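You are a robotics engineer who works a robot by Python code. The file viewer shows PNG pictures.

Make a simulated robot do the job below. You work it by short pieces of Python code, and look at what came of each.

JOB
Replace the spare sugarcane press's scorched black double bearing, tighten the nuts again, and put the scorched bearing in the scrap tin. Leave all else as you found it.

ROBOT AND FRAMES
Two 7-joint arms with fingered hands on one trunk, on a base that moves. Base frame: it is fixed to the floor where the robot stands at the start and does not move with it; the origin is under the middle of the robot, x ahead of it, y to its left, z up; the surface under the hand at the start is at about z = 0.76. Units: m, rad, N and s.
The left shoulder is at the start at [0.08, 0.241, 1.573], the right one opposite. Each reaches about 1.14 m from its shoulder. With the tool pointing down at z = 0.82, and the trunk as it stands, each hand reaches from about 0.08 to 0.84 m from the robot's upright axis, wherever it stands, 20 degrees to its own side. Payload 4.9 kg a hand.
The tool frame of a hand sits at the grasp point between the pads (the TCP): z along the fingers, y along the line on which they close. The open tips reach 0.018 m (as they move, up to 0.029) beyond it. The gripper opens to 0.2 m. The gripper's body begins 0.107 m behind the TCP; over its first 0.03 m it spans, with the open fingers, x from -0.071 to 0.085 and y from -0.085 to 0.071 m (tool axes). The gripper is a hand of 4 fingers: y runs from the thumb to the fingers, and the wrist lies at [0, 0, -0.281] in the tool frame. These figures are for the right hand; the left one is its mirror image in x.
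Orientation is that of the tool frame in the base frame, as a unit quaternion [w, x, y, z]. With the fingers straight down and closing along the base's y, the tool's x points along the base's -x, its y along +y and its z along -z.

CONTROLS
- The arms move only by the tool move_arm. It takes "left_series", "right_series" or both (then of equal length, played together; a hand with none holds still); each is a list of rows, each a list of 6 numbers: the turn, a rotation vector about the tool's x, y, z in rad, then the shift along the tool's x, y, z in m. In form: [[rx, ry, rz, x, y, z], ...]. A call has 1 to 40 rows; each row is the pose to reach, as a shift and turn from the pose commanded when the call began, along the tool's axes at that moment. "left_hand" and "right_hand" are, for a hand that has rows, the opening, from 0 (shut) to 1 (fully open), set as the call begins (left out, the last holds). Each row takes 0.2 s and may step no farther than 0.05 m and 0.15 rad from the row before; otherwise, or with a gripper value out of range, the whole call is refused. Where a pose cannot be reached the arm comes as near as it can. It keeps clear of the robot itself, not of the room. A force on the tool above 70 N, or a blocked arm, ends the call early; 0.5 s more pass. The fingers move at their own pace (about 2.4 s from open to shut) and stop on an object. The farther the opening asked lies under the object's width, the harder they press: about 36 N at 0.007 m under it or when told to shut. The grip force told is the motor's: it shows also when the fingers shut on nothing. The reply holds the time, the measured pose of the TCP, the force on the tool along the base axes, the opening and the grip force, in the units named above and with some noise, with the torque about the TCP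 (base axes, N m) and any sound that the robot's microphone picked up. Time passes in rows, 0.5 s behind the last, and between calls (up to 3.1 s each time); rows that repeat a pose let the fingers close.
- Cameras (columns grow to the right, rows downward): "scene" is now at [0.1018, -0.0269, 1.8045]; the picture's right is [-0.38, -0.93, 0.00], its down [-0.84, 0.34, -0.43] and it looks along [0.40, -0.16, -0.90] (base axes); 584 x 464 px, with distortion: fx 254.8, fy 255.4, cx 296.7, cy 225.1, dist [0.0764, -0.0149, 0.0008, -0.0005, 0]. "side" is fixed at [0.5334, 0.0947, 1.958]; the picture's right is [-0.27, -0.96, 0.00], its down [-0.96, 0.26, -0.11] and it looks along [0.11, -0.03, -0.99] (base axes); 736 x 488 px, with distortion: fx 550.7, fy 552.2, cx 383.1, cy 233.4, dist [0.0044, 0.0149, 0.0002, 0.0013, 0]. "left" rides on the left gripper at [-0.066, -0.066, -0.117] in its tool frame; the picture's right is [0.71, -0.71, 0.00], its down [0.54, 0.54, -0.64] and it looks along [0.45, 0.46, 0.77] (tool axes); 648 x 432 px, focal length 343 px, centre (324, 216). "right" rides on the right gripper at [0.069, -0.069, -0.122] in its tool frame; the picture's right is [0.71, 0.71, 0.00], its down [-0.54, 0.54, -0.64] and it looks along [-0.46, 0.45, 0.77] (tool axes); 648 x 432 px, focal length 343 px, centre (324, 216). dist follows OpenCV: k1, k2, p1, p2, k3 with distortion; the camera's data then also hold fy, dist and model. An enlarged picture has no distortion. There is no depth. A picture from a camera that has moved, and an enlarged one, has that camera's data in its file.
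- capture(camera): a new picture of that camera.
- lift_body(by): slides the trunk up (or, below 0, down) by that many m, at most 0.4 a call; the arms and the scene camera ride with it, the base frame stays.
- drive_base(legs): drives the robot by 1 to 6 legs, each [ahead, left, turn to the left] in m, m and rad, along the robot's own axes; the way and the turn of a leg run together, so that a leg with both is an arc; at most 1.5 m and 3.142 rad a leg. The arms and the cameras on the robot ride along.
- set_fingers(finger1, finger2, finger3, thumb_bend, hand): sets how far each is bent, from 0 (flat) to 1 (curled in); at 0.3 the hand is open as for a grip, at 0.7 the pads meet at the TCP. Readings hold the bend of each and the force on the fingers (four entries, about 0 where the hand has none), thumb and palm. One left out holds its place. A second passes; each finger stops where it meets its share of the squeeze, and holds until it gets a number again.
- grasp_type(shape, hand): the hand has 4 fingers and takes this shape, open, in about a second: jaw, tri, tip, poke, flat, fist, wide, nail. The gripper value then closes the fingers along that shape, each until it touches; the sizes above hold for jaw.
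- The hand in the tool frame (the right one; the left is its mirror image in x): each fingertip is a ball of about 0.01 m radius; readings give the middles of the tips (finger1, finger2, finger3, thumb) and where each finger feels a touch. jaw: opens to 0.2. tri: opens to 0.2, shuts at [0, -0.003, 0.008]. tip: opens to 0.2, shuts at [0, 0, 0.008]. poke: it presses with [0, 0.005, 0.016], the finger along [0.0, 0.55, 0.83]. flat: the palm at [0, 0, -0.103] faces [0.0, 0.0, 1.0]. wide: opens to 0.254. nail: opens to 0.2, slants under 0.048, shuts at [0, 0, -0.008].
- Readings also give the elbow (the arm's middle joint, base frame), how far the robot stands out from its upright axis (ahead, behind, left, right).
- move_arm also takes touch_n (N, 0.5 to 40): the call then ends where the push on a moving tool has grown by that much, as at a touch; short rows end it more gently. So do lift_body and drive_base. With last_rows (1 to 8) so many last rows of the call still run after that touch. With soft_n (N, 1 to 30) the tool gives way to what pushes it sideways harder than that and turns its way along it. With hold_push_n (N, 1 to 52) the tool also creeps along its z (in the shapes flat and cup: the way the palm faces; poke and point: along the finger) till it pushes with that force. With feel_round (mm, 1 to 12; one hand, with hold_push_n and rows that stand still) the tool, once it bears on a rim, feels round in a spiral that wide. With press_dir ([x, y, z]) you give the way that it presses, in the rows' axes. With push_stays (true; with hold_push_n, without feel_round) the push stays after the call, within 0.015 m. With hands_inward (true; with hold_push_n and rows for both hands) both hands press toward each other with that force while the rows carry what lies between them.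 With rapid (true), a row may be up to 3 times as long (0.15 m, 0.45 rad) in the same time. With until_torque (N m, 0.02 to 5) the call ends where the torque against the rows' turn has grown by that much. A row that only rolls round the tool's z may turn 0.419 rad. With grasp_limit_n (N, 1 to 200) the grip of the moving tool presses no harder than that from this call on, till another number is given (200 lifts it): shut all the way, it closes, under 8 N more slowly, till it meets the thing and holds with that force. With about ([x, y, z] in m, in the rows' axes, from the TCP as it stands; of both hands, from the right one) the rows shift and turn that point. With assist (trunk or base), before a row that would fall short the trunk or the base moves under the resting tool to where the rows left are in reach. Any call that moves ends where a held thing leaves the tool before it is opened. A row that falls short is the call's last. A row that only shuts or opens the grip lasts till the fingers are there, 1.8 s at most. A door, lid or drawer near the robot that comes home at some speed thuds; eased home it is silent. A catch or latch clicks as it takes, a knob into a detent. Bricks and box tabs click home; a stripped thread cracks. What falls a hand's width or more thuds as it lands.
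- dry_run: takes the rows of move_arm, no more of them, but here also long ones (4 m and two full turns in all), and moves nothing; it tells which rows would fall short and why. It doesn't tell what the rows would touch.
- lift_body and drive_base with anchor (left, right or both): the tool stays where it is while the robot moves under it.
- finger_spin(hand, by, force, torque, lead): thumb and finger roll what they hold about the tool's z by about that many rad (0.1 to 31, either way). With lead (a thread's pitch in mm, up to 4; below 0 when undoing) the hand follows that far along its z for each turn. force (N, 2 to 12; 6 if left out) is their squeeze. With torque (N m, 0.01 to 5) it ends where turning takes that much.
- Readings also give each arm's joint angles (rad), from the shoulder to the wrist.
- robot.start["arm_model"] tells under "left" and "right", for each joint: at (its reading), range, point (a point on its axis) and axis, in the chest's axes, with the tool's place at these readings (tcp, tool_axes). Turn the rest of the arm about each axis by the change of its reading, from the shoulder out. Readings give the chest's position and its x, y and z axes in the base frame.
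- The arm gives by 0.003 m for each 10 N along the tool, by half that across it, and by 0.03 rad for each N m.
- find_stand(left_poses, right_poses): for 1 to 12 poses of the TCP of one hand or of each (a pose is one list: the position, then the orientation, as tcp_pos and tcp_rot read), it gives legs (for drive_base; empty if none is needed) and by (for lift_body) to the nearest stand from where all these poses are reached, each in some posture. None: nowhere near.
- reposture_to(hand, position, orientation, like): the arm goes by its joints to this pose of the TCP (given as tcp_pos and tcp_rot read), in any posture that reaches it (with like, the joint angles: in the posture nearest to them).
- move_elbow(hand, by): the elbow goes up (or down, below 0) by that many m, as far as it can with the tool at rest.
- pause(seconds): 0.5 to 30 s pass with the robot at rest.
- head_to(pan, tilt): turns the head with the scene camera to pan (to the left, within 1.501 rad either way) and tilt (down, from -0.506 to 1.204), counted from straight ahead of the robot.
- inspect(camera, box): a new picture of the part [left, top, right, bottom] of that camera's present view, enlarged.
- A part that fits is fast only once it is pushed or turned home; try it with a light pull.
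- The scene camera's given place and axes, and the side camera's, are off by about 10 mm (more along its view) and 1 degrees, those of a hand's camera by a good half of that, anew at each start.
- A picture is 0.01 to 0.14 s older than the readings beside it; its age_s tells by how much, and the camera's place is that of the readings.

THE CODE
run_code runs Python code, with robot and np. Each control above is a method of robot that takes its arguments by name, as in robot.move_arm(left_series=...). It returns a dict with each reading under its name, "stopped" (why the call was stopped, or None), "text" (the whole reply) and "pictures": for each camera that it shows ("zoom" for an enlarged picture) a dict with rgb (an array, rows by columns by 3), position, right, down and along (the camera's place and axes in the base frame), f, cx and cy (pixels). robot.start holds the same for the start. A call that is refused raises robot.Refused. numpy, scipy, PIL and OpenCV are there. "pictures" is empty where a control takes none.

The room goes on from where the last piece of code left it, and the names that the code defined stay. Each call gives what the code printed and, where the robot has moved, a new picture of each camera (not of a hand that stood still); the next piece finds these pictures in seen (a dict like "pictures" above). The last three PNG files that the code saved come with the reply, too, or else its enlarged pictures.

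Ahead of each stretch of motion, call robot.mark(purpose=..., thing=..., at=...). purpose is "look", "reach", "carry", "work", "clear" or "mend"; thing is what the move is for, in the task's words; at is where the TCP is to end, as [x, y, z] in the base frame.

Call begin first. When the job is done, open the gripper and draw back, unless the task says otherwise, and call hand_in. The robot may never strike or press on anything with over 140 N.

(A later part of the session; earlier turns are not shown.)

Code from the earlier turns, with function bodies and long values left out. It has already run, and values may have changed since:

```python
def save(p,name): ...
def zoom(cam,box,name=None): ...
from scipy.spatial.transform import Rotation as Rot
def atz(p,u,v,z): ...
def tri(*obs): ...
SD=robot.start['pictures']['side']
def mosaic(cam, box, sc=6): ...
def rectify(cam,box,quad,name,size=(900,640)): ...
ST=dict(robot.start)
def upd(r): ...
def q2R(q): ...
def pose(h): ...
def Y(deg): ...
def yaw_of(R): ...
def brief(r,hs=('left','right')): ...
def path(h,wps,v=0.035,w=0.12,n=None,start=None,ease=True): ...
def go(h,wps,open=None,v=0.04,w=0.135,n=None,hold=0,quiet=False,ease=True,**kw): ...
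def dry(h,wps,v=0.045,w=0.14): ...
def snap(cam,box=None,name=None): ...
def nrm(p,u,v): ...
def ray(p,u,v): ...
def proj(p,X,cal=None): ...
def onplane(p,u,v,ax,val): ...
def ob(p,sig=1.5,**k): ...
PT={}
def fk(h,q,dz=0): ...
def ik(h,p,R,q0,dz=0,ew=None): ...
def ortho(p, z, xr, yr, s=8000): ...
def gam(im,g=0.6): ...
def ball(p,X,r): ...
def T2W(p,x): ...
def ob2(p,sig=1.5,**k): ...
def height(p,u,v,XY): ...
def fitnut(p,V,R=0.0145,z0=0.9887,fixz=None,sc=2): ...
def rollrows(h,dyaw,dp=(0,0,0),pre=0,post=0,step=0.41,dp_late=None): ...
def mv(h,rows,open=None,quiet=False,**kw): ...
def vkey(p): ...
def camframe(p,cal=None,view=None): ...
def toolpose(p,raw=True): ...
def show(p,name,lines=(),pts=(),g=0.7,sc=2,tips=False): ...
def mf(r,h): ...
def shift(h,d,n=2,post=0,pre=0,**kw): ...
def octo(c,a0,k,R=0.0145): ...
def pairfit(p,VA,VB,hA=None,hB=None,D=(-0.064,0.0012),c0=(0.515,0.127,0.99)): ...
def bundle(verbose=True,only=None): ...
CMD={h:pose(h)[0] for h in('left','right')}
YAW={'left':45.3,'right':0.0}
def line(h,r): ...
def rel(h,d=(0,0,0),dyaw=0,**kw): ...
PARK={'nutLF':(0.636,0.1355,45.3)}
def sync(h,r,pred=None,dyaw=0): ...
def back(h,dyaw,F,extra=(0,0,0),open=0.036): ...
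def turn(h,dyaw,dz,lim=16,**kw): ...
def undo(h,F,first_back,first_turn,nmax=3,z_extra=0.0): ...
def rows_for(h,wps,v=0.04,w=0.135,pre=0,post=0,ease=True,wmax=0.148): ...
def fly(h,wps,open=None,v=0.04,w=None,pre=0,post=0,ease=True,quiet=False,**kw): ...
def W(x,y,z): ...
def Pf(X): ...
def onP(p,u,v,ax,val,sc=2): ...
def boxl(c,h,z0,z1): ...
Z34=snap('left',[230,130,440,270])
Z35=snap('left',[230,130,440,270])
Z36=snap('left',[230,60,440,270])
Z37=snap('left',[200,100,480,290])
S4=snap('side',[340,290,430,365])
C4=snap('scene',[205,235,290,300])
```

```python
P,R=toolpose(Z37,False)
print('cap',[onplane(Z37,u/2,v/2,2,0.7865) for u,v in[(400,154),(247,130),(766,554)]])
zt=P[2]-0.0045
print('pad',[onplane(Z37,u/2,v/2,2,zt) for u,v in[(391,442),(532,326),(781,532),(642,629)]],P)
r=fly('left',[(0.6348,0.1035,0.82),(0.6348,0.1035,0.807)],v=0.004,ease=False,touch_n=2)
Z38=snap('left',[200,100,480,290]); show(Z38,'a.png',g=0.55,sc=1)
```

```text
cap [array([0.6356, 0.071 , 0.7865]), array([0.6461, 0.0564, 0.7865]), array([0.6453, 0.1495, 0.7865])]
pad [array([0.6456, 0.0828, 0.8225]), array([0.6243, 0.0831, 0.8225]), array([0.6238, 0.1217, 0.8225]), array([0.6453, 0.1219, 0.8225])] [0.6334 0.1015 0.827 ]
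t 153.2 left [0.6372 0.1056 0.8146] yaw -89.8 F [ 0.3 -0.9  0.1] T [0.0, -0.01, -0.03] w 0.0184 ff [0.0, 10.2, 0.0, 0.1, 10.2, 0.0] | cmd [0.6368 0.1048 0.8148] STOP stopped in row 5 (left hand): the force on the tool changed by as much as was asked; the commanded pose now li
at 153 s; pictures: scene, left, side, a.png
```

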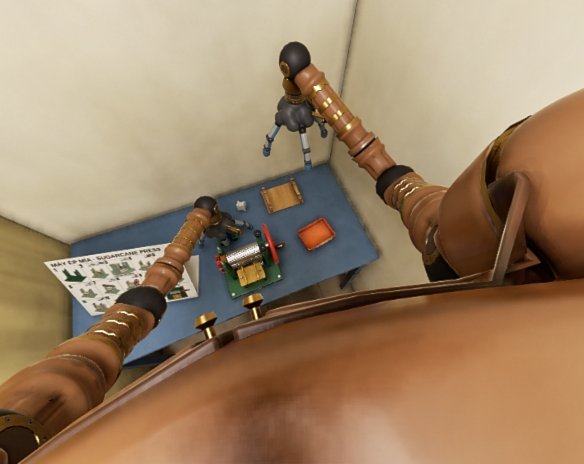

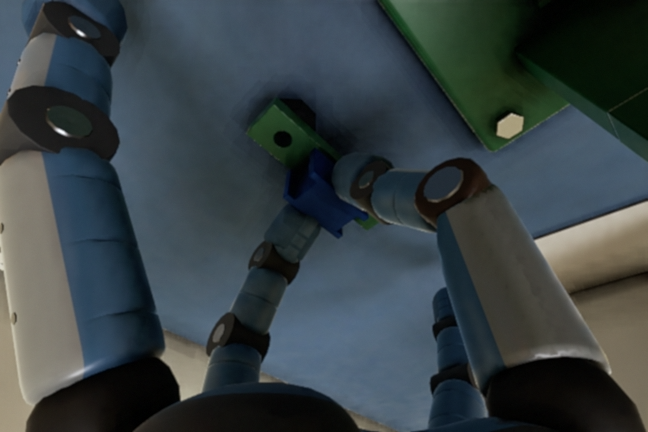

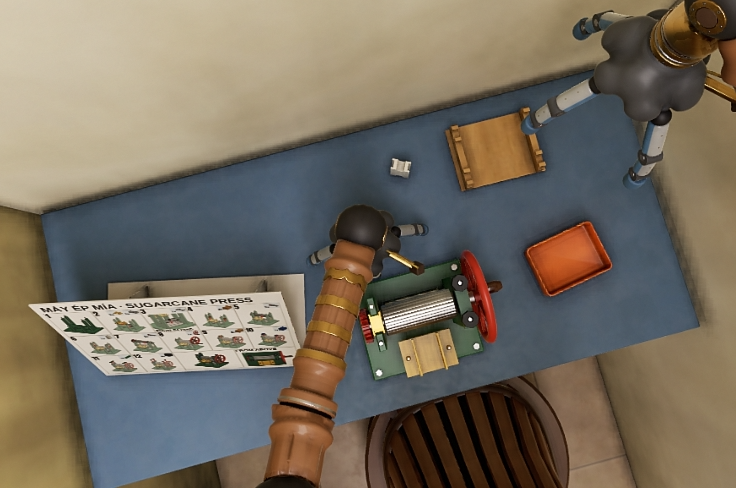

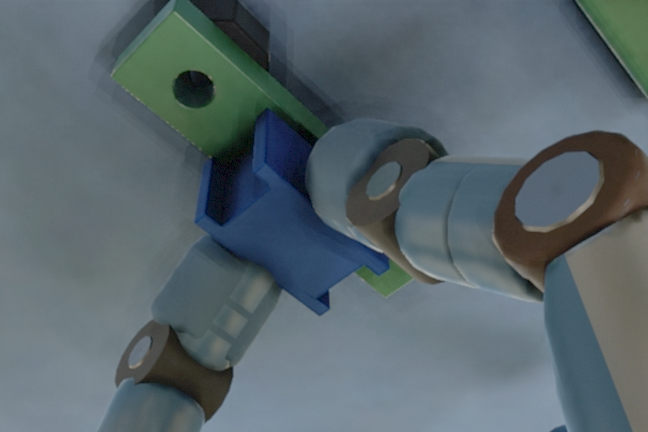

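```python
r=rel('left',(-0.0005,0,-0.0008),quiet=True)
PARK['padL']=(0.6365,0.1048,0.814,-89.8)
robot.mark(purpose='clear',thing='left blue pad',at=[0.63,0.10,1.05])
r=rel('left',(0,0,0),open=0.04,post=1,quiet=True)
Z39=snap('left',[200,100,480,290]); show(Z39,'a.png',g=0.55,sc=1)
for uv in [(598,357),(640,487)]: print('wall floor',atz(SD,*uv,0.0))
for uv in [(700,325),(660,215),(560,360)]: print('table',atz(SD,*uv,0.762))
S5=snap('side',[430,95,630,310]); show(S5,'b.png')
C5=snap('scene',[250,170,350,260]); show(C5,'c.png')
```

```text
wall floor [ 0.1308 -0.5481  0.    ]
wall floor [-0.3088 -0.5482  0.    ]
table [ 0.293  -0.5188  0.762 ]
table [ 0.5349 -0.5145  0.762 ]
table [ 0.3022 -0.2167  0.762 ]
at 155 s; pictures: scene, left, side, a.png, b.png, c.png
```

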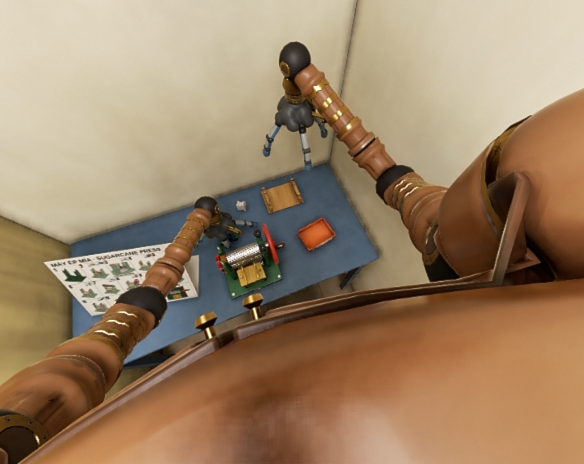

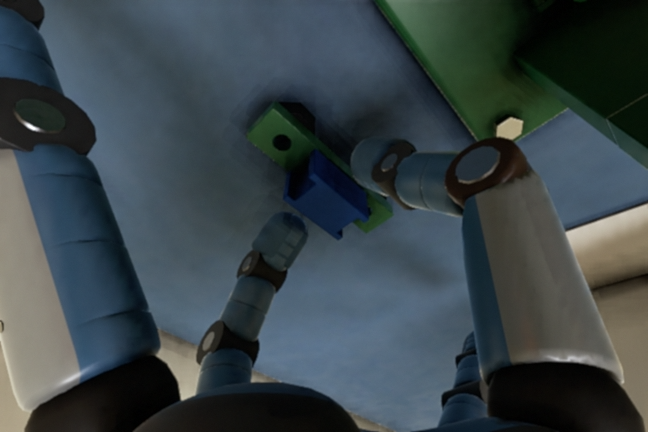

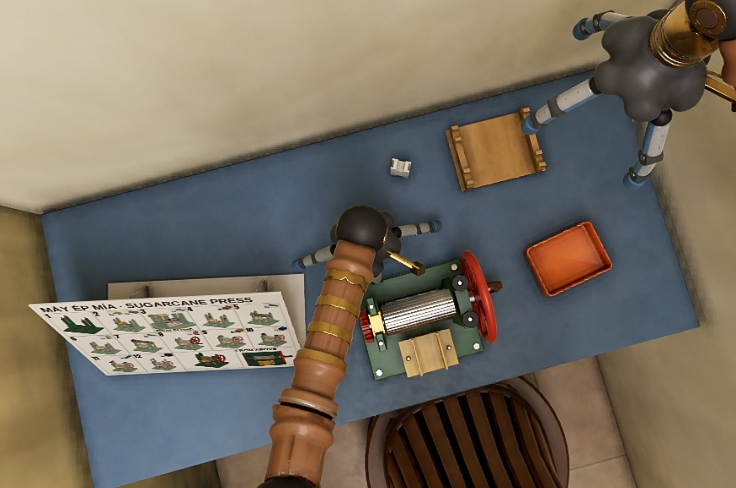

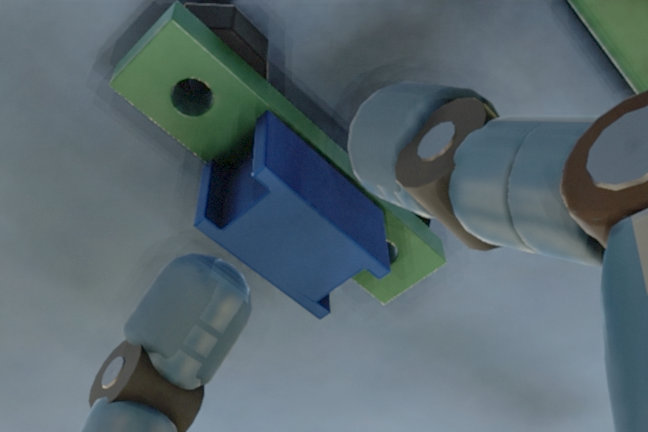

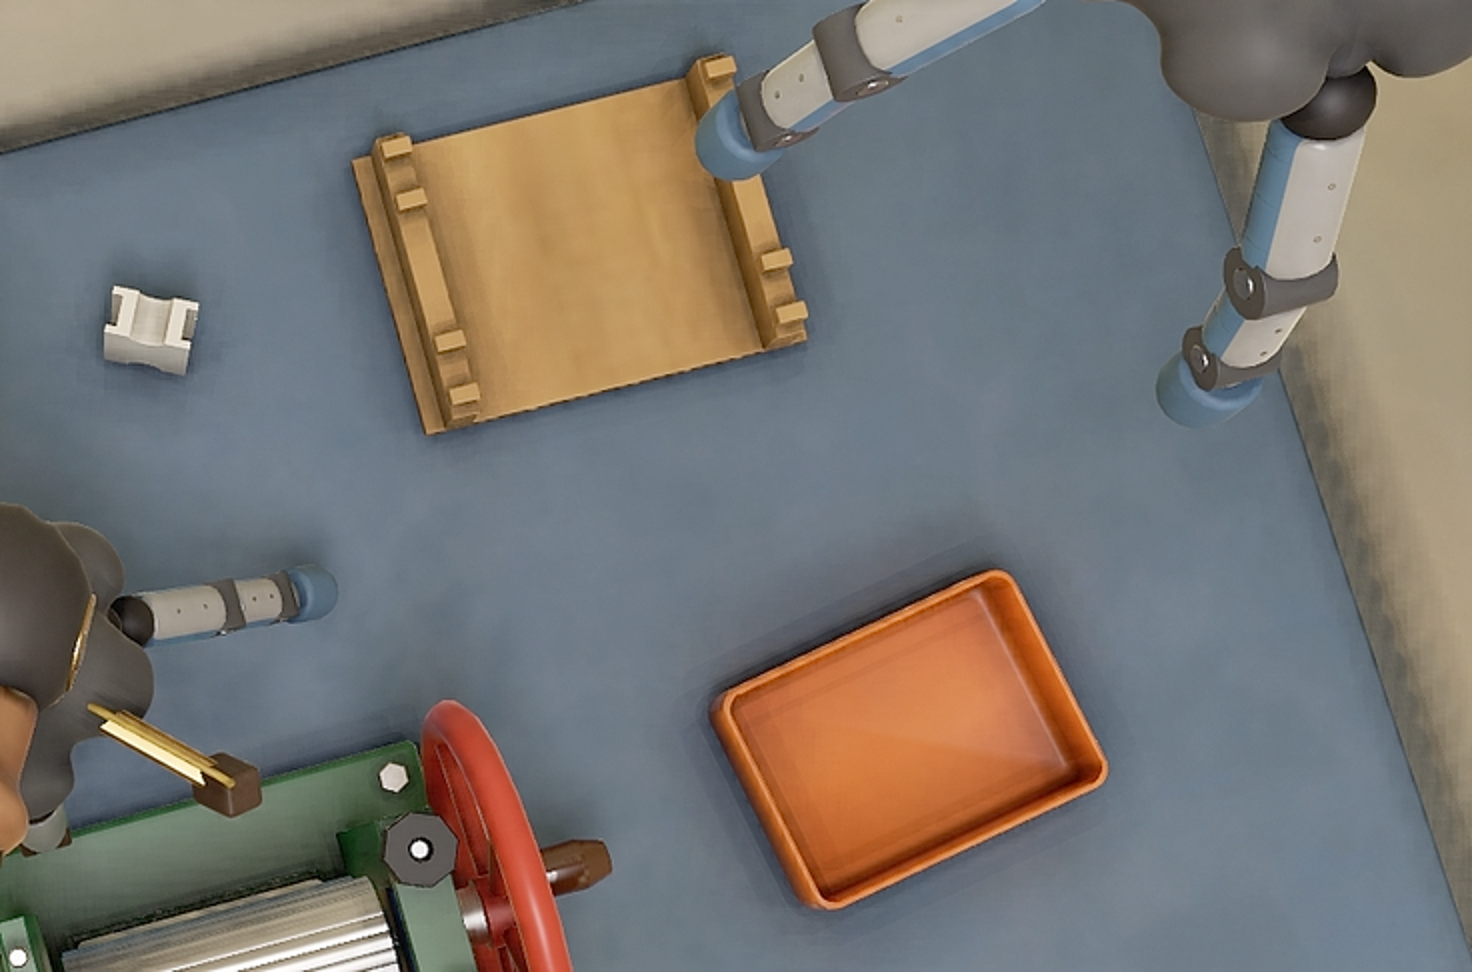

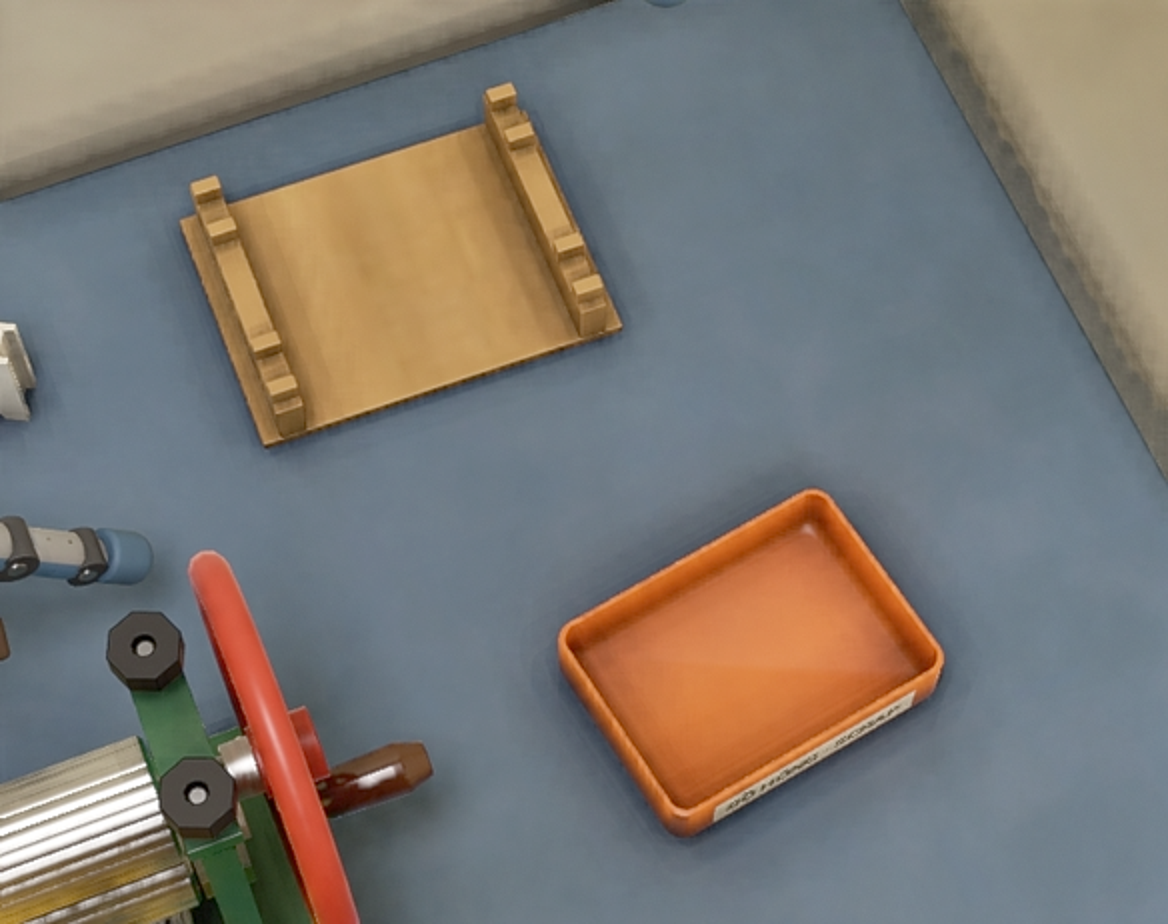

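```python
ob2(C5,1.5,sRF=(145,649),sRN=(197,796)); ob2(C4,1.5,sRN=(786,189),bLN=(390,829),bRN=(1017,585),pL=(493,592),pR=(751,493),sLF=(174,186),sLN=(231,393))
ob2(S4,1.5,sLF=(559,216),sLN=(684,692),pL=(1040,892)); ob2(S5,1,sRF=(419,849),bRF=(394,777))
ob2(S5,1.2,k1=(464,393),k2=(451,340),k3=(411,199),k4=(397,147),k5=(792,311),k6=(776,258),k8=(719,67))
ob2(C5,1.2,k1=(282,386),k2=(266,342),k3=(221,229),k4=(205,187),k5=(588,285),k6=(569,243),k7=(520,134),k8=(501,94))
R3=snap('right',[230,0,410,160]); show(R3,'a.png')
for a,b in [((721,698),(564,633)),((1003,573),(816,492)),((1103,775),(941,660)),((826,905),(683,809))]: print('tin',tri((S5,a[0]/2,a[1]/2),(C5,b[0]/2,b[1]/2)))
print('handle',tri((S5,607/2,858/2),(C5,428/2,758/2)),Pf(tri((S5,607/2,858/2),(C5,428/2,758/2))[0]))
for uv in [(932,69),(963,162),(908,76),(850,111),(875,185)]: print('hub',onP(C4,*uv,2,0.9225))
for uv in [(985,412),(1008,385),(957,385)]: print('rim',onP(C4,*uv,2,0.90))
for uv in [(205,551)]: print('rim',onP(C5,*uv,2,0.95))
```

```text
tin (array([ 0.5412, -0.2125,  0.7876]), [0.0009, 0.0009])
tin (array([ 0.5607, -0.3504,  0.7952]), [0.001, 0.001])
tin (array([ 0.4604, -0.3661,  0.7962]), [0.0, 0.0])
tin (array([ 0.4385, -0.2275,  0.7973]), [0.0008, 0.0008])
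handle (array([ 0.487 , -0.1277,  0.8445]), [0.0002, 0.0002]) [ 0.0058 -0.1755  0.8445]
hub [ 0.0156 -0.1302  0.9225]
hub [-0.0157 -0.129   0.9225]
hub [ 0.0161 -0.1228  0.9225]
hub [ 0.0118 -0.1031  0.9225]
hub [-0.013  -0.1025  0.9225]
rim [-0.0829 -0.1103  0.9   ]
rim [-0.0777 -0.1193  0.9   ]
rim [-0.0722 -0.1054  0.9   ]
rim [ 0.0824 -0.1132  0.95  ]
at 155 s; pictures: a.png
```

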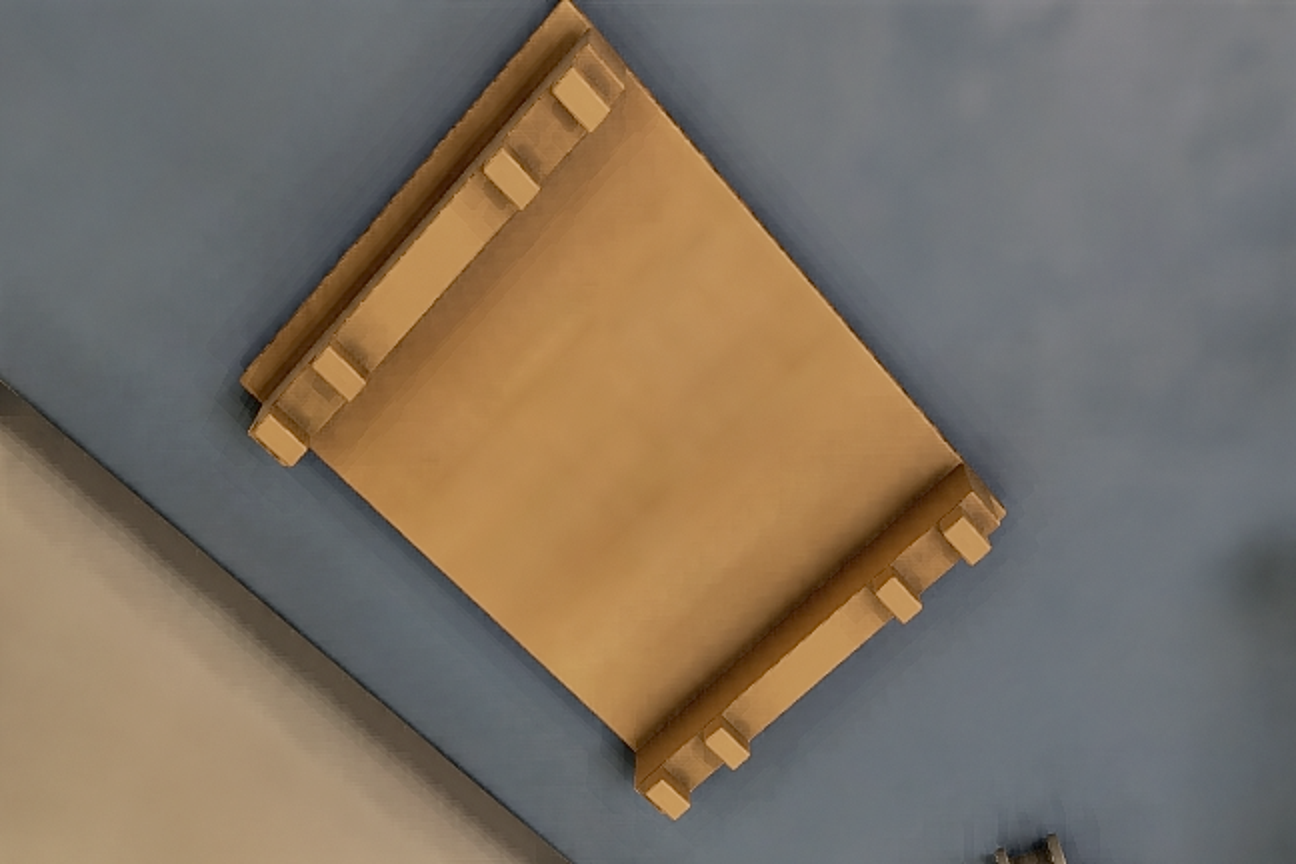

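```python
ob2(R3,1.2,k5=(581,101),k6=(511,178),k7=(340,374),k8=(281,441),k1=(966,540),k2=(899,599),k3=(727,748),k4=(668,799))
bundle(only=('k','s'))
PSI=np.arctan2(-(PT['sLF']+PT['sLN']-PT['sRF']-PT['sRN'])[0],(PT['sLF']+PT['sLN']-PT['sRF']-PT['sRN'])[1]);O=(PT['sLF']+PT['sLN']+PT['sRF']+PT['sRN'])/4*[1,1,0];RP=Rot.from_euler('z',PSI);PY=np.degrees(PSI);print(PY,O)
RW=RP*Rot.from_euler('x',90,degrees=True)*Y(-45)
print(RW.as_matrix(), RW.apply([0.069,-0.069,-0.122]))
def simpath(h,wps,dz=0,q=None,start=None,v=0.04,w=0.13):
    p0,R0=start or pose(h);q=np.array(ST[h+'_joint angles']) if q is None else q
    for i,r in enumerate(path(h,wps,v,w,start=(p0,R0))):
        p=p0+R0.apply(r[3:]);R=R0*Rot.from_rotvec(r[:3]);q,e,el=ik(h,p,R,q,dz);wr=p-R.apply([0,0,0.281])
        if i%2==0: print(i,p.round(3),'e %.3f'%e,'el',el.round(2),'wr',wr.round(2),q.round(2))
    print('end',el.round(2),q.round(2),e);return q
P0,R0=pose('right')
qq=simpath('right',[((0.56,-0.21,1.0),RP*Rot.from_euler('x',55,degrees=True)*Y(-30)),(W(0,-0.175,0.9225),RW),(W(0,-0.112,0.9225),RW)],dz=-0.06,start=(P0-[0,0,0.06],R0))
```

```text
side [ 0.0001  0.0084  0.021   0.0016 -0.0053  0.0029] +- [0.0024 0.0024 0.0032 0.0023 0.0023 0.0036]
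scene [ 0.0006  0.0023 -0.012  -0.0092 -0.0026 -0.0003] +- [0.0035 0.0029 0.0035 0.0026 0.0031 0.0037]
left [-0.0028 -0.0027 -0.0185 -0.003   0.0046 -0.006 ] +- [0.0005 0.0007 0.001  0.0021 0.0027 0.0029]
right [ 0.0005 -0.0018 -0.0063  0.0023  0.0012  0.0047] +- [0.0018 0.0018 0.0022 0.0042 0.0041 0.0039]
k1 [ 0.7083 -0.1363  0.7986] +- [0.0015 0.0014 0.0031]
k2 [ 0.7334 -0.1372  0.8   ] +- [0.0016 0.0014 0.0032]
k3 [ 0.8031 -0.1383  0.799 ] +- [0.0019 0.0016 0.0033]
k4 [ 0.8287 -0.139   0.7995] +- [0.002  0.0016 0.0034]
k5 [ 0.7046 -0.293   0.8   ] +- [0.0018 0.0018 0.0038]
k6 [ 0.7303 -0.2938  0.7993] +- [0.0019 0.0018 0.0039]
k7 [ 0.7993 -0.2949  0.7996] +- [0.0025 0.002  0.0051]
k8 [ 0.8252 -0.2953  0.7995] +- [0.0024 0.002  0.0042]
sLF [0.5165 0.1254 0.9911] +- [0.0004 0.0004 0.0008]
sLN [0.4532 0.126  0.9911] +- [0.0005 0.0005 0.0008]
sRF [ 0.5144 -0.0306  0.9911] +- [0.0008 0.0007 0.0008]
sRN [ 0.4516 -0.0297  0.9911] +- [0.0008 0.0008 0.0008]
  res pR left 5 [2.1 6.9]
  res cLN left 45 [-0.4  3.6]
fix res [ 1.1 -0.4 -0.3  0.7  1.7 -1.4 -1.  -1.  -0.6 -0.3  0.3  0.1] axis [ 0.6  1.3  0.8  0.3  0.9  0.4 -0.5  0.2]
-0.6722432476837055 [0.4839 0.0478 0.    ]
[[-0.7071  0.7071  0.0117]
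 [ 0.0083 -0.0083  0.9999]
 [ 0.7071  0.7071 -0.    ]] [-0.099  -0.1208  0.    ]
0 [ 0.69  -0.271  1.134] e 0.000 el [ 0.33 -0.42  1.27] wr [ 0.69 -0.29  1.41] [ 0.73  0.68 -0.96  1.65  0.68 -2.   -1.11]
2 [ 0.658 -0.263  1.1  ] e 0.000 el [ 0.28 -0.4   1.24] wr [ 0.67 -0.34  1.37] [ 0.8   0.56 -0.89  1.66  0.77 -1.96 -1.09]
4 [ 0.626 -0.25   1.068] e 0.000 el [ 0.24 -0.38  1.21] wr [ 0.64 -0.38  1.31] [ 0.86  0.44 -0.82  1.64  0.87 -1.92 -1.09]
6 [ 0.595 -0.233  1.036] e 0.000 el [ 0.2  -0.36  1.18] wr [ 0.61 -0.42  1.25] [ 0.92  0.31 -0.77  1.6   0.96 -1.89 -1.1 ]
8 [ 0.565 -0.213  1.005] e 0.000 el [ 0.17 -0.32  1.17] wr [ 0.57 -0.44  1.17] [ 0.98  0.19 -0.71  1.54  1.05 -1.85 -1.13]
10 [ 0.531 -0.192  0.971] e 0.000 el [ 0.15 -0.31  1.16] wr [ 0.53 -0.45  1.09] [ 1.01  0.13 -0.67  1.38  1.18 -1.86 -1.19]
12 [ 0.496 -0.163  0.936] e 0.000 el [ 0.15 -0.3   1.16] wr [ 0.5  -0.44  0.99] [ 1.    0.11 -0.66  1.16  1.32 -1.86 -1.27]
14 [ 0.482 -0.121  0.922] e 0.000 el [ 0.16 -0.3   1.16] wr [ 0.48 -0.4   0.92] [ 0.92  0.13 -0.67  0.95  1.52 -1.82 -1.32]
16 [ 0.483 -0.064  0.923] e 0.000 el [ 0.14 -0.28  1.16] wr [ 0.48 -0.35  0.92] [ 0.86  0.08 -0.7   1.    1.54 -1.73 -1.3 ]
end [ 0.14 -0.28  1.16] [ 0.86  0.08 -0.7   1.    1.54 -1.73 -1.3 ] 1.3577474319250174e-07
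at 155 s; pictures: none, as the robot has not moved
```

```python
def both(lrows,rrows,**kw):
    n=max(len(lrows),len(rrows));lrows=lrows+[lrows[-1]]*(n-len(lrows));rrows=rrows+[rrows[-1]]*(n-len(rrows))
    return upd(robot.move_arm(left_series=lrows,right_series=rrows,**kw))
lrows,X=rows_for('left',[(0.637,0.105,0.87,-88),(0.66,0.12,0.98,-55),(0.70,0.16,1.06,PY)],v=0.04)
R1w=RP*Rot.from_euler('x',50,degrees=True)*Y(-28)
rrows=path('right',[((0.56,-0.19,1.10),R1w)],n=len(lrows))
robot.mark(purpose='reach',thing='handwheel',at=list(W(0,-0.112,0.9225)))
r=both(lrows,rrows);sync('left',r,X[:3],X[3]-YAW['left']);brief(r)
R4=snap('right')
r=upd(robot.lift_body(by=-0.06));sync('left',r);brief(r);print(ST['right_elbow'],ST['left_elbow'],ST['chest position'])
R5=snap('right'); show(R5,'a.png',pts=list(PT.values()))
```

```text
t 157.4 stopped: stopped in row 8 (right hand): the arm was blocked (forearm on something outside); the commanded pose is now the measured one
  left p [0.655  0.1141 0.9597] yaw -64.3 z [ 0.004 -0.    -1.   ] F [-0.1, 0.0, -0.6] T [0.02, 0.03, 0.0] w 0.0397 g 0.1 ff [0.0, 0.0, 0.0, 0.1, 0.0, 0.0]
  right p [ 0.6481 -0.2439  1.1679] yaw -10.6 z [-0.046  0.303 -0.952] F [0.6, -0.6, -0.2] T [0.02, 0.03, 0.02] w 0.2001 g 0.1 ff [0.0, 0.0, 0.0, 0.0, 0.0, 0.1]
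   ["left joints allow a turn about the tool's z of: [4.538, -2.269]", "right joints allow a turn about the tool's z of: [4.014, -2.269]", 'the right forearm leant on something, up to 24 N', 'stops so far: 1', 'stopped in row 8 (right hand): the arm was blocked (forearm on something outside); the commanded pose is now the measured one']
t 158.7 stopped: None
  left p [0.6557 0.1151 0.9011] yaw -64.4 z [ 0.004 -0.    -1.   ] F [0.2, -0.5, 0.0] T [0.05, 0.0, -0.03] w 0.0397 g 0.0 ff [0.0, 0.0, 0.0, 0.1, 0.0, 0.1]
  right p [ 0.6492 -0.2423  1.1097] yaw -10.5 z [-0.046  0.301 -0.952] F [0.3, -0.8, -0.2] T [0.02, 0.0, 0.01] w 0.2001 g 0.0 ff [0.1, 0.0, 0.0, 0.0, 0.1, 0.1]
   ['the right forearm leant on something, up to 6 N', 'stops so far: 1']
[0.2847, -0.4706, 1.2728] [0.2799, 0.304, 1.2042] [0.0057, -0.0013, 1.6012]
at 159 s; pictures: scene, right, left, side, a.png
```

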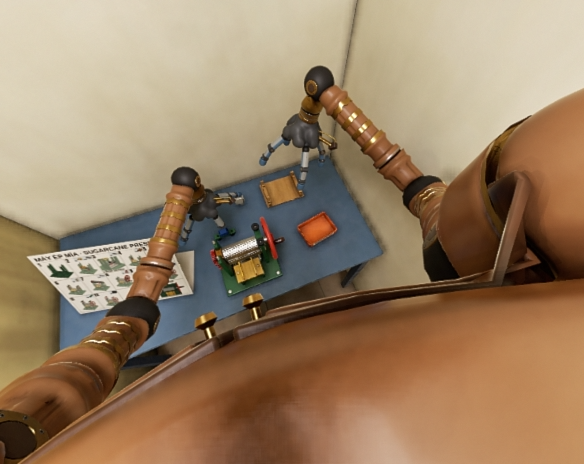

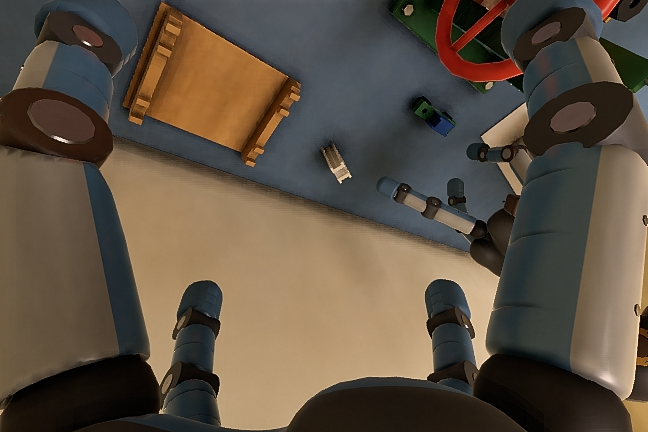

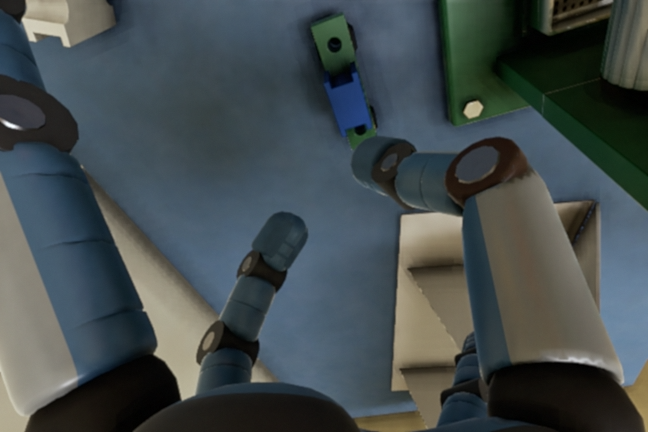

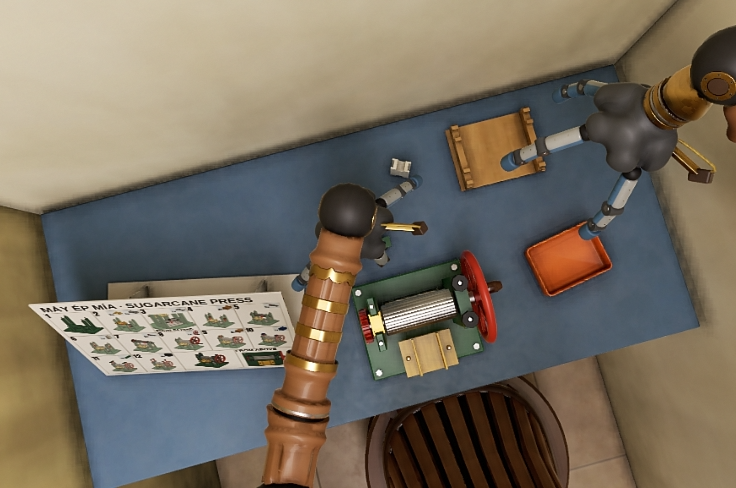

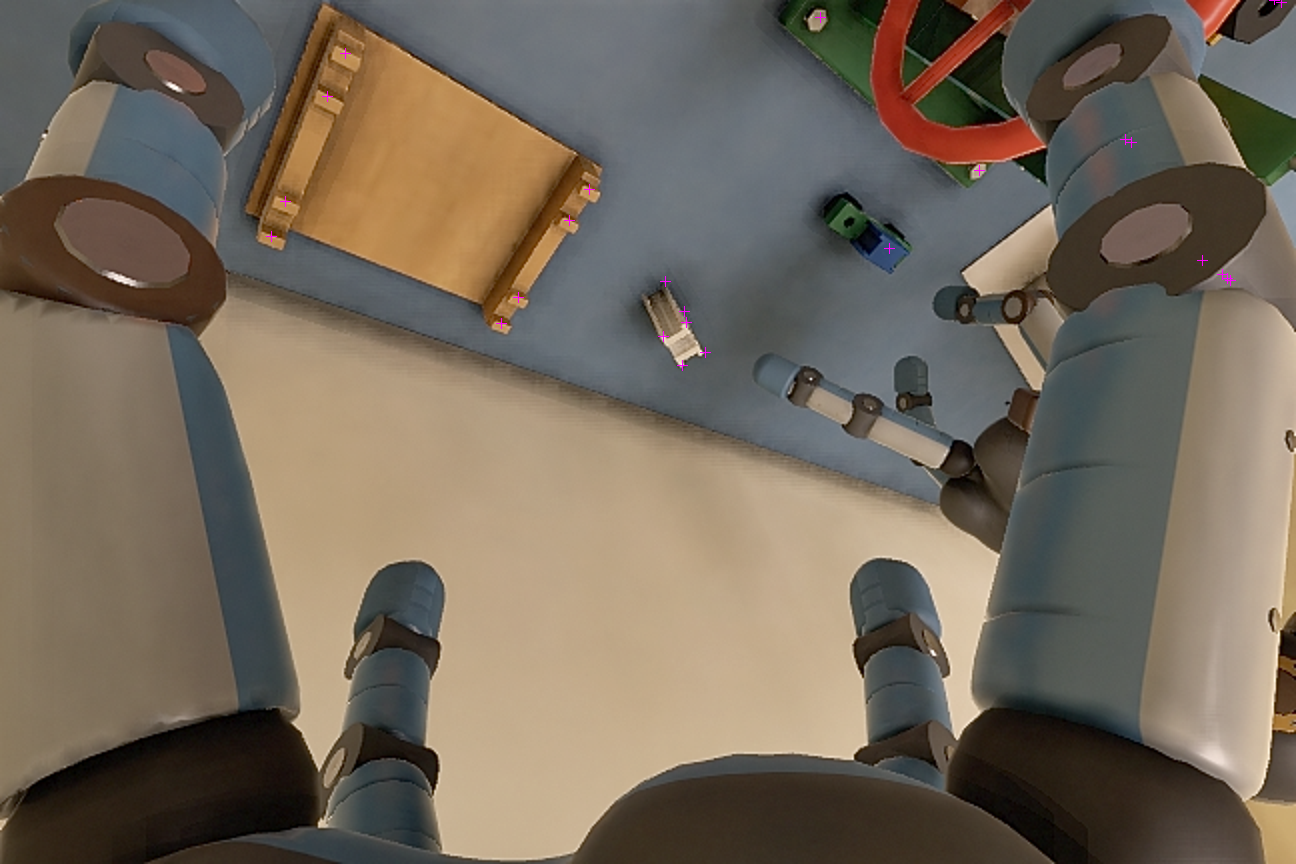

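```python
print(ST['right_joint angles'],ST['left_joint angles'])
q=np.array(ST['right_joint angles']);P0,R0=pose('right')
def swivels(h,p,R,q0,ys,dz=0):
    for ew in ys:
        q,e,el=ik(h,np.array(p),R,q0,dz,ew=ew);print('   ',q.round(2),round(e,3),el.round(3))
swivels('right',P0,R0,q,(-0.47,-0.42,-0.37,-0.32,-0.27))
for p,R in [((0.56,-0.18,1.04),R1w),(W(0,-0.16,0.9225),RW),(W(0,-0.112,0.9225),RW)]:
    print(p);swivels('right',p,R,np.array([0.9,0.13,-0.67,1.2,1.3,-1.8,-1.3]),(-0.42,-0.36,-0.30,-0.24))
print(robot.dry_run(right_series=path('right',[((0.56,-0.18,1.04),R1w),(W(0,-0.16,0.9225),RW)]))['text'])
```

```text
[0.979, 0.712, -1.232, 1.724, 1.018, -1.803, -0.881] [0.476, 0.433, -1.012, 1.377, 0.361, -1.607, 0.958]
    [ 0.96  0.72 -1.22  1.7   1.02 -1.8  -0.89] 0.0 [ 0.286 -0.47   1.275]
    [ 0.85  0.59 -1.    1.7   0.87 -1.92 -0.98] 0.0 [ 0.281 -0.42   1.243]
    [ 0.72  0.51 -0.78  1.7   0.74 -2.01 -1.07] 0.0 [ 0.28  -0.38   1.225]
    [ 0.72  0.51 -0.78  1.7   0.74 -2.01 -1.07] 0.001 [ 0.28  -0.38   1.225]
    [ 0.72  0.51 -0.78  1.7   0.74 -2.01 -1.07] 0.002 [ 0.28  -0.38   1.225]
(0.56, -0.18, 1.04)
    [ 1.44  0.42 -1.48  1.7   1.29 -1.58 -0.89] 0.0 [ 0.144 -0.42   1.194]
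    [ 1.34  0.27 -1.23  1.7   1.15 -1.74 -0.95] 0.0 [ 0.147 -0.359  1.174]
    [ 0.9   0.14 -0.66  1.7   0.99 -1.88 -1.03] 0.0 [ 0.158 -0.3    1.163]
    [-0.2   0.13  0.57  1.7   0.83 -2.01 -1.13] 0.0 [ 0.175 -0.244  1.163]
[ 0.482  -0.1122  0.9225]
    [ 1.3   0.47 -1.81  0.95  2.26 -1.44 -1.44] 0.0 [ 0.171 -0.418  1.199]
    [ 1.33  0.29 -1.45  0.95  1.88 -1.61 -1.34] 0.0 [ 0.151 -0.359  1.174]
    [ 0.97  0.14 -0.76  0.95  1.55 -1.79 -1.32] 0.0 [ 0.153 -0.3    1.162]
    [-0.28  0.14  0.81  0.95  1.22 -1.96 -1.35] 0.0 [ 0.174 -0.245  1.163]
[ 0.4826 -0.0642  0.9225]
    [ 1.24  0.5  -1.91  1.    2.38 -1.31 -1.47] 0.0 [ 0.181 -0.418  1.202]
    [ 1.33  0.3  -1.61  1.    1.98 -1.49 -1.34] 0.0 [ 0.149 -0.359  1.174]
    [ 1.18  0.13 -1.14  1.    1.66 -1.66 -1.3 ] 0.0 [ 0.143 -0.299  1.161]
    [-0.18  0.08  0.5   1.    1.39 -1.82 -1.31] 0.0 [ 0.152 -0.248  1.158]
every row is in reach
right fingertips at the last pose, as now bent (base frame): [[0.403, -0.102, 0.999], [0.557, -0.104, 0.999], [0.557, -0.104, 0.845], [0.403, -0.102, 0.844]]
at 159 s; pictures: scene, side
```

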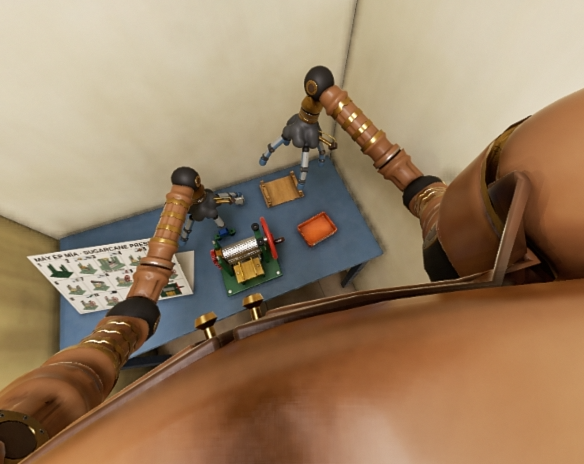

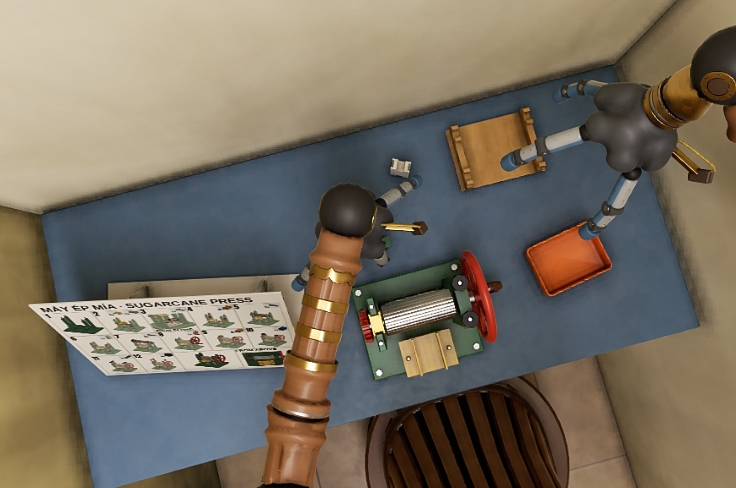

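```python
PRE=W(0,-0.165,0.9245)
qT,e,el=ik('right',PRE,RW,np.array([1.1,0.2,-1.0,0.95,1.7,-1.7,-1.33]),ew=-0.32);print(qT,e,el)
for t in np.linspace(0,1,11):
    p,R,pts=fk('right',q+(qT-q)*t);tips=np.array([p+R@np.array(x) for x in[(.11,0,.008),(0,.11,.008),(-.11,0,.008),(0,-.11,.008)]])
    print('%.1f'%t,p.round(3),'el',pts[3].round(2),'wr',pts[5].round(3),'tip ymax %.3f zmin %.3f'%(tips[:,1].max(),tips[:,2].min()))
```

```text
[ 1.1857  0.1798 -1.0731  0.9563  1.6531 -1.7431 -1.314 ] 3.2377631159199768e-06 [ 0.1497 -0.3199  1.165 ]
0.0 [ 0.642 -0.242  1.112] el [ 0.28 -0.47  1.27] wr [ 0.654 -0.327  1.379] tip ymax -0.136 zmin 1.072
0.1 [ 0.626 -0.238  1.082] el [ 0.27 -0.46  1.26] wr [ 0.657 -0.351  1.337] tip ymax -0.136 zmin 1.034
0.2 [ 0.608 -0.231  1.056] el [ 0.25 -0.45  1.24] wr [ 0.656 -0.372  1.294] tip ymax -0.134 zmin 0.999
0.3 [ 0.59  -0.222  1.031] el [ 0.24 -0.44  1.23] wr [ 0.649 -0.391  1.248] tip ymax -0.131 zmin 0.968
0.4 [ 0.573 -0.211  1.01 ] el [ 0.22 -0.42  1.22] wr [ 0.637 -0.406  1.201] tip ymax -0.128 zmin 0.940
0.5 [ 0.556 -0.198  0.99 ] el [ 0.21 -0.41  1.21] wr [ 0.621 -0.417  1.153] tip ymax -0.124 zmin 0.915
0.6 [ 0.539 -0.183  0.974] el [ 0.2  -0.39  1.19] wr [ 0.6   -0.424  1.105] tip ymax -0.121 zmin 0.894
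0.7 [ 0.523 -0.168  0.959] el [ 0.18 -0.37  1.19] wr [ 0.575 -0.426  1.057] tip ymax -0.118 zmin 0.877
0.8 [ 0.509 -0.151  0.946] el [ 0.17 -0.36  1.18] wr [ 0.546 -0.422  1.011] tip ymax -0.115 zmin 0.864
0.9 [ 0.495 -0.135  0.935] el [ 0.16 -0.34  1.17] wr [ 0.514 -0.413  0.966] tip ymax -0.112 zmin 0.854
1.0 [ 0.482 -0.117  0.924] el [ 0.15 -0.32  1.16] wr [ 0.479 -0.398  0.924] tip ymax -0.108 zmin 0.847
at 159 s; pictures: none, as the robot has not moved
```

```python
def R2q(R): x=R.as_quat();return [float(x[3]),float(x[0]),float(x[1]),float(x[2])]
robot.mark(purpose='reach',thing='handwheel',at=list(W(0,-0.112,0.9225)))
r=upd(robot.reposture_to(hand='right',position=list(map(float,PRE)),orientation=R2q(RW),like=list(map(float,qT))));brief(r);print(ST['right_joint angles'],ST['right_elbow'])
R6=snap('right'); 
def circ(c,r,ax=1,n=48):
    t=np.linspace(0,2*np.pi,n+1);return [W(c[0]+r*np.cos(a),c[1],c[2]+r*np.sin(a)) if ax==1 else W(c[0]+r*np.cos(a),c[1]+r*np.sin(a),c[2]) for a in t]
show(R6,'a.png',pts=list(PT.values()),lines=[circ((0,-0.112,0.9225),0.08),circ((0,-0.130,0.9225),0.0155)])
```

```text
t 162.0 stopped: None
  left p [0.6552 0.1164 0.8996] yaw -64.4 z [ 0.004 -0.    -1.   ] F [0.5, 0.0, 0.3] T [0.02, -0.02, 0.01] w 0.0397 g 0.1 ff [0.0, 0.0, 0.0, 0.1, 0.0, 0.0]
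  right p [ 0.4807 -0.1188  0.9254] yaw -90.7 z [ 0.012  1.    -0.   ] F [0.0, 0.5, 0.4] T [-0.03, -0.03, 0.02] w 0.2001 g 0.0 ff [0.0, 0.1, 0.1, 0.0, 0.1, 0.1]
   ['stops so far: 1']
[1.234, 0.162, -1.094, 0.979, 1.63, -1.758, -1.311] [0.1479, -0.3151, 1.1643]
at 162 s; pictures: scene, right, side, a.png
```

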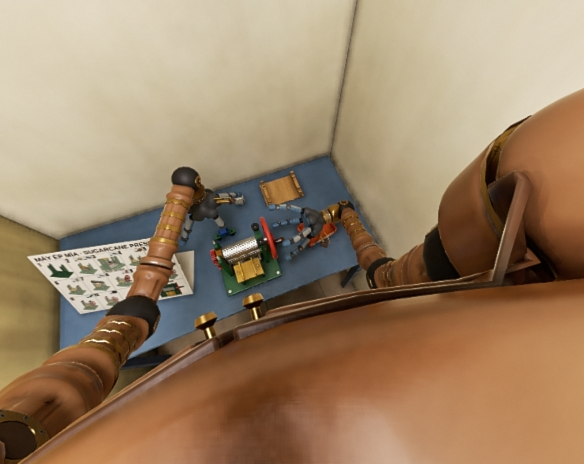

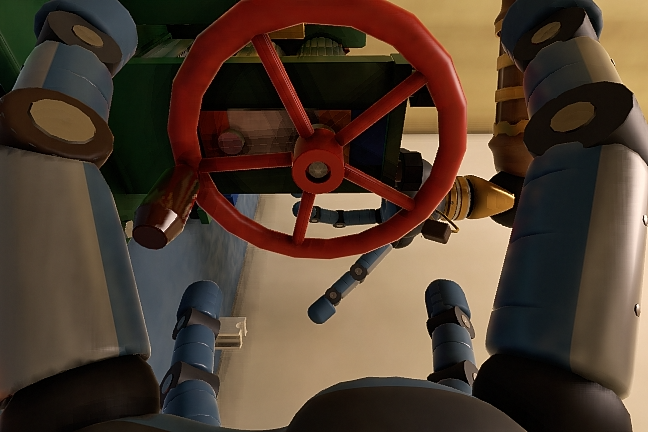

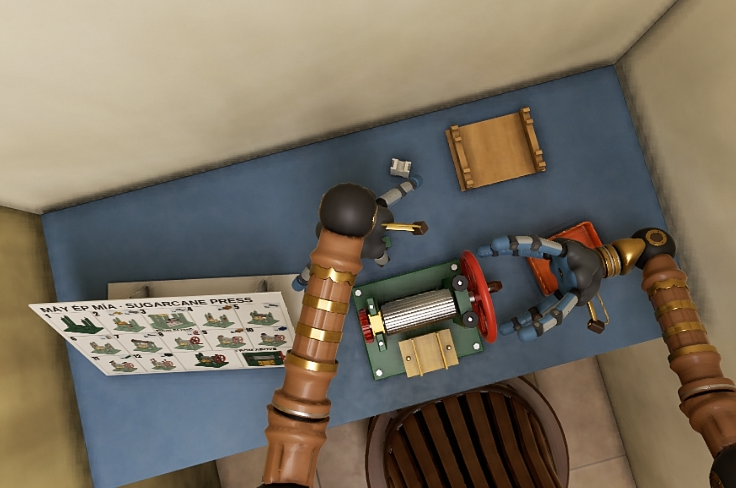

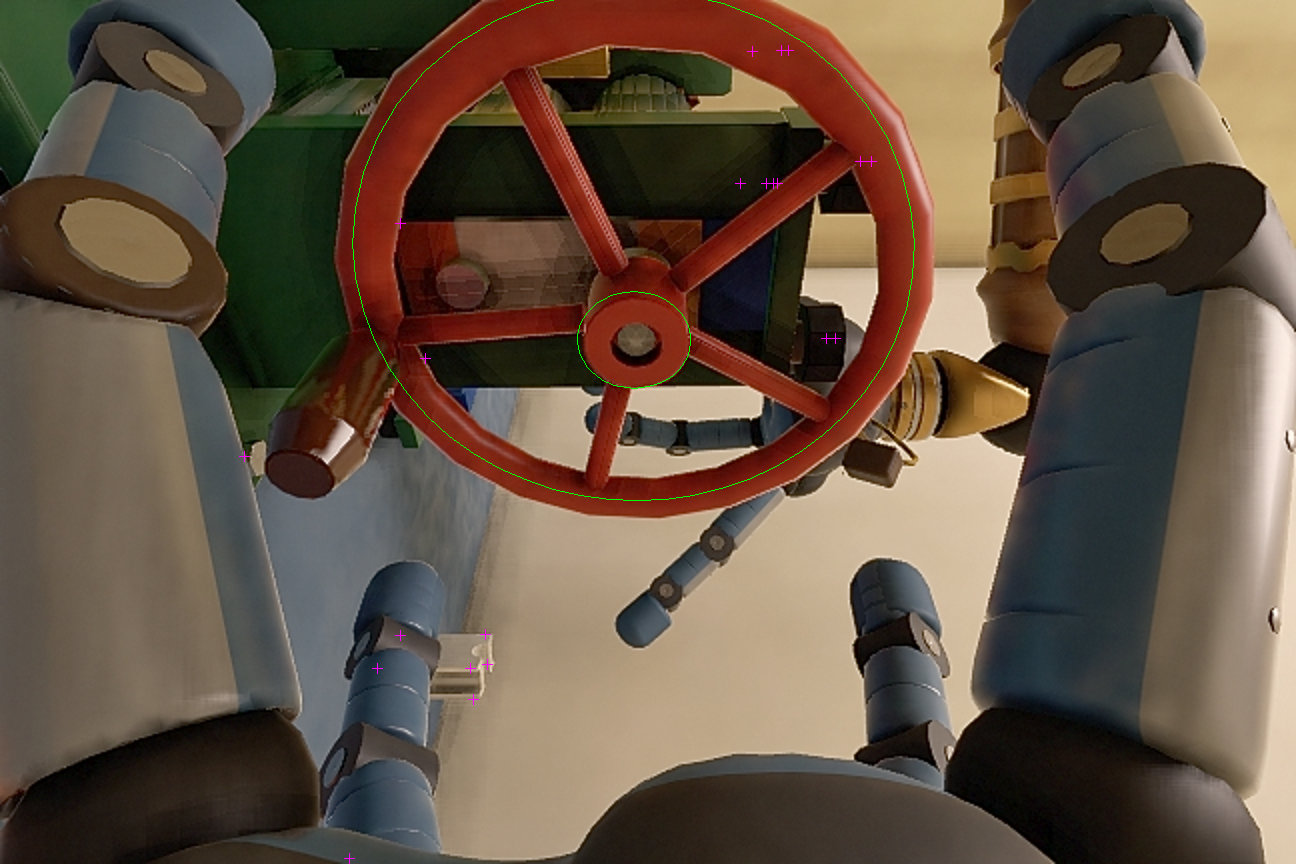

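```python
R7=snap('right',[265,115,375,205]); show(R7,'a.png',g=0.55,lines=[circ((0,-0.130,0.9225),0.0155),circ((0,-0.130,0.9225),0.006)])
R8=snap('right',[190,40,450,215]); show(R8,'b.png',g=0.5,pts=list(PT.values()))
for uv in[(455,219),(701,221),(402,219),(775,222)]: print(onP(R6,*uv,1,-0.0888))
print(onP(R6,463,287,1,-0.092),onP(R6,636,343,1,-0.130))
```

```text
[-0.018  -0.0888  0.8679]
[-0.0173 -0.0888  0.9426]
[-0.0181 -0.0888  0.8518]
[-0.017  -0.0888  0.9652]
[ 0.0031 -0.092   0.8673] [ 0.0001 -0.13    0.923 ]
at 162 s; pictures: a.png, b.png
```

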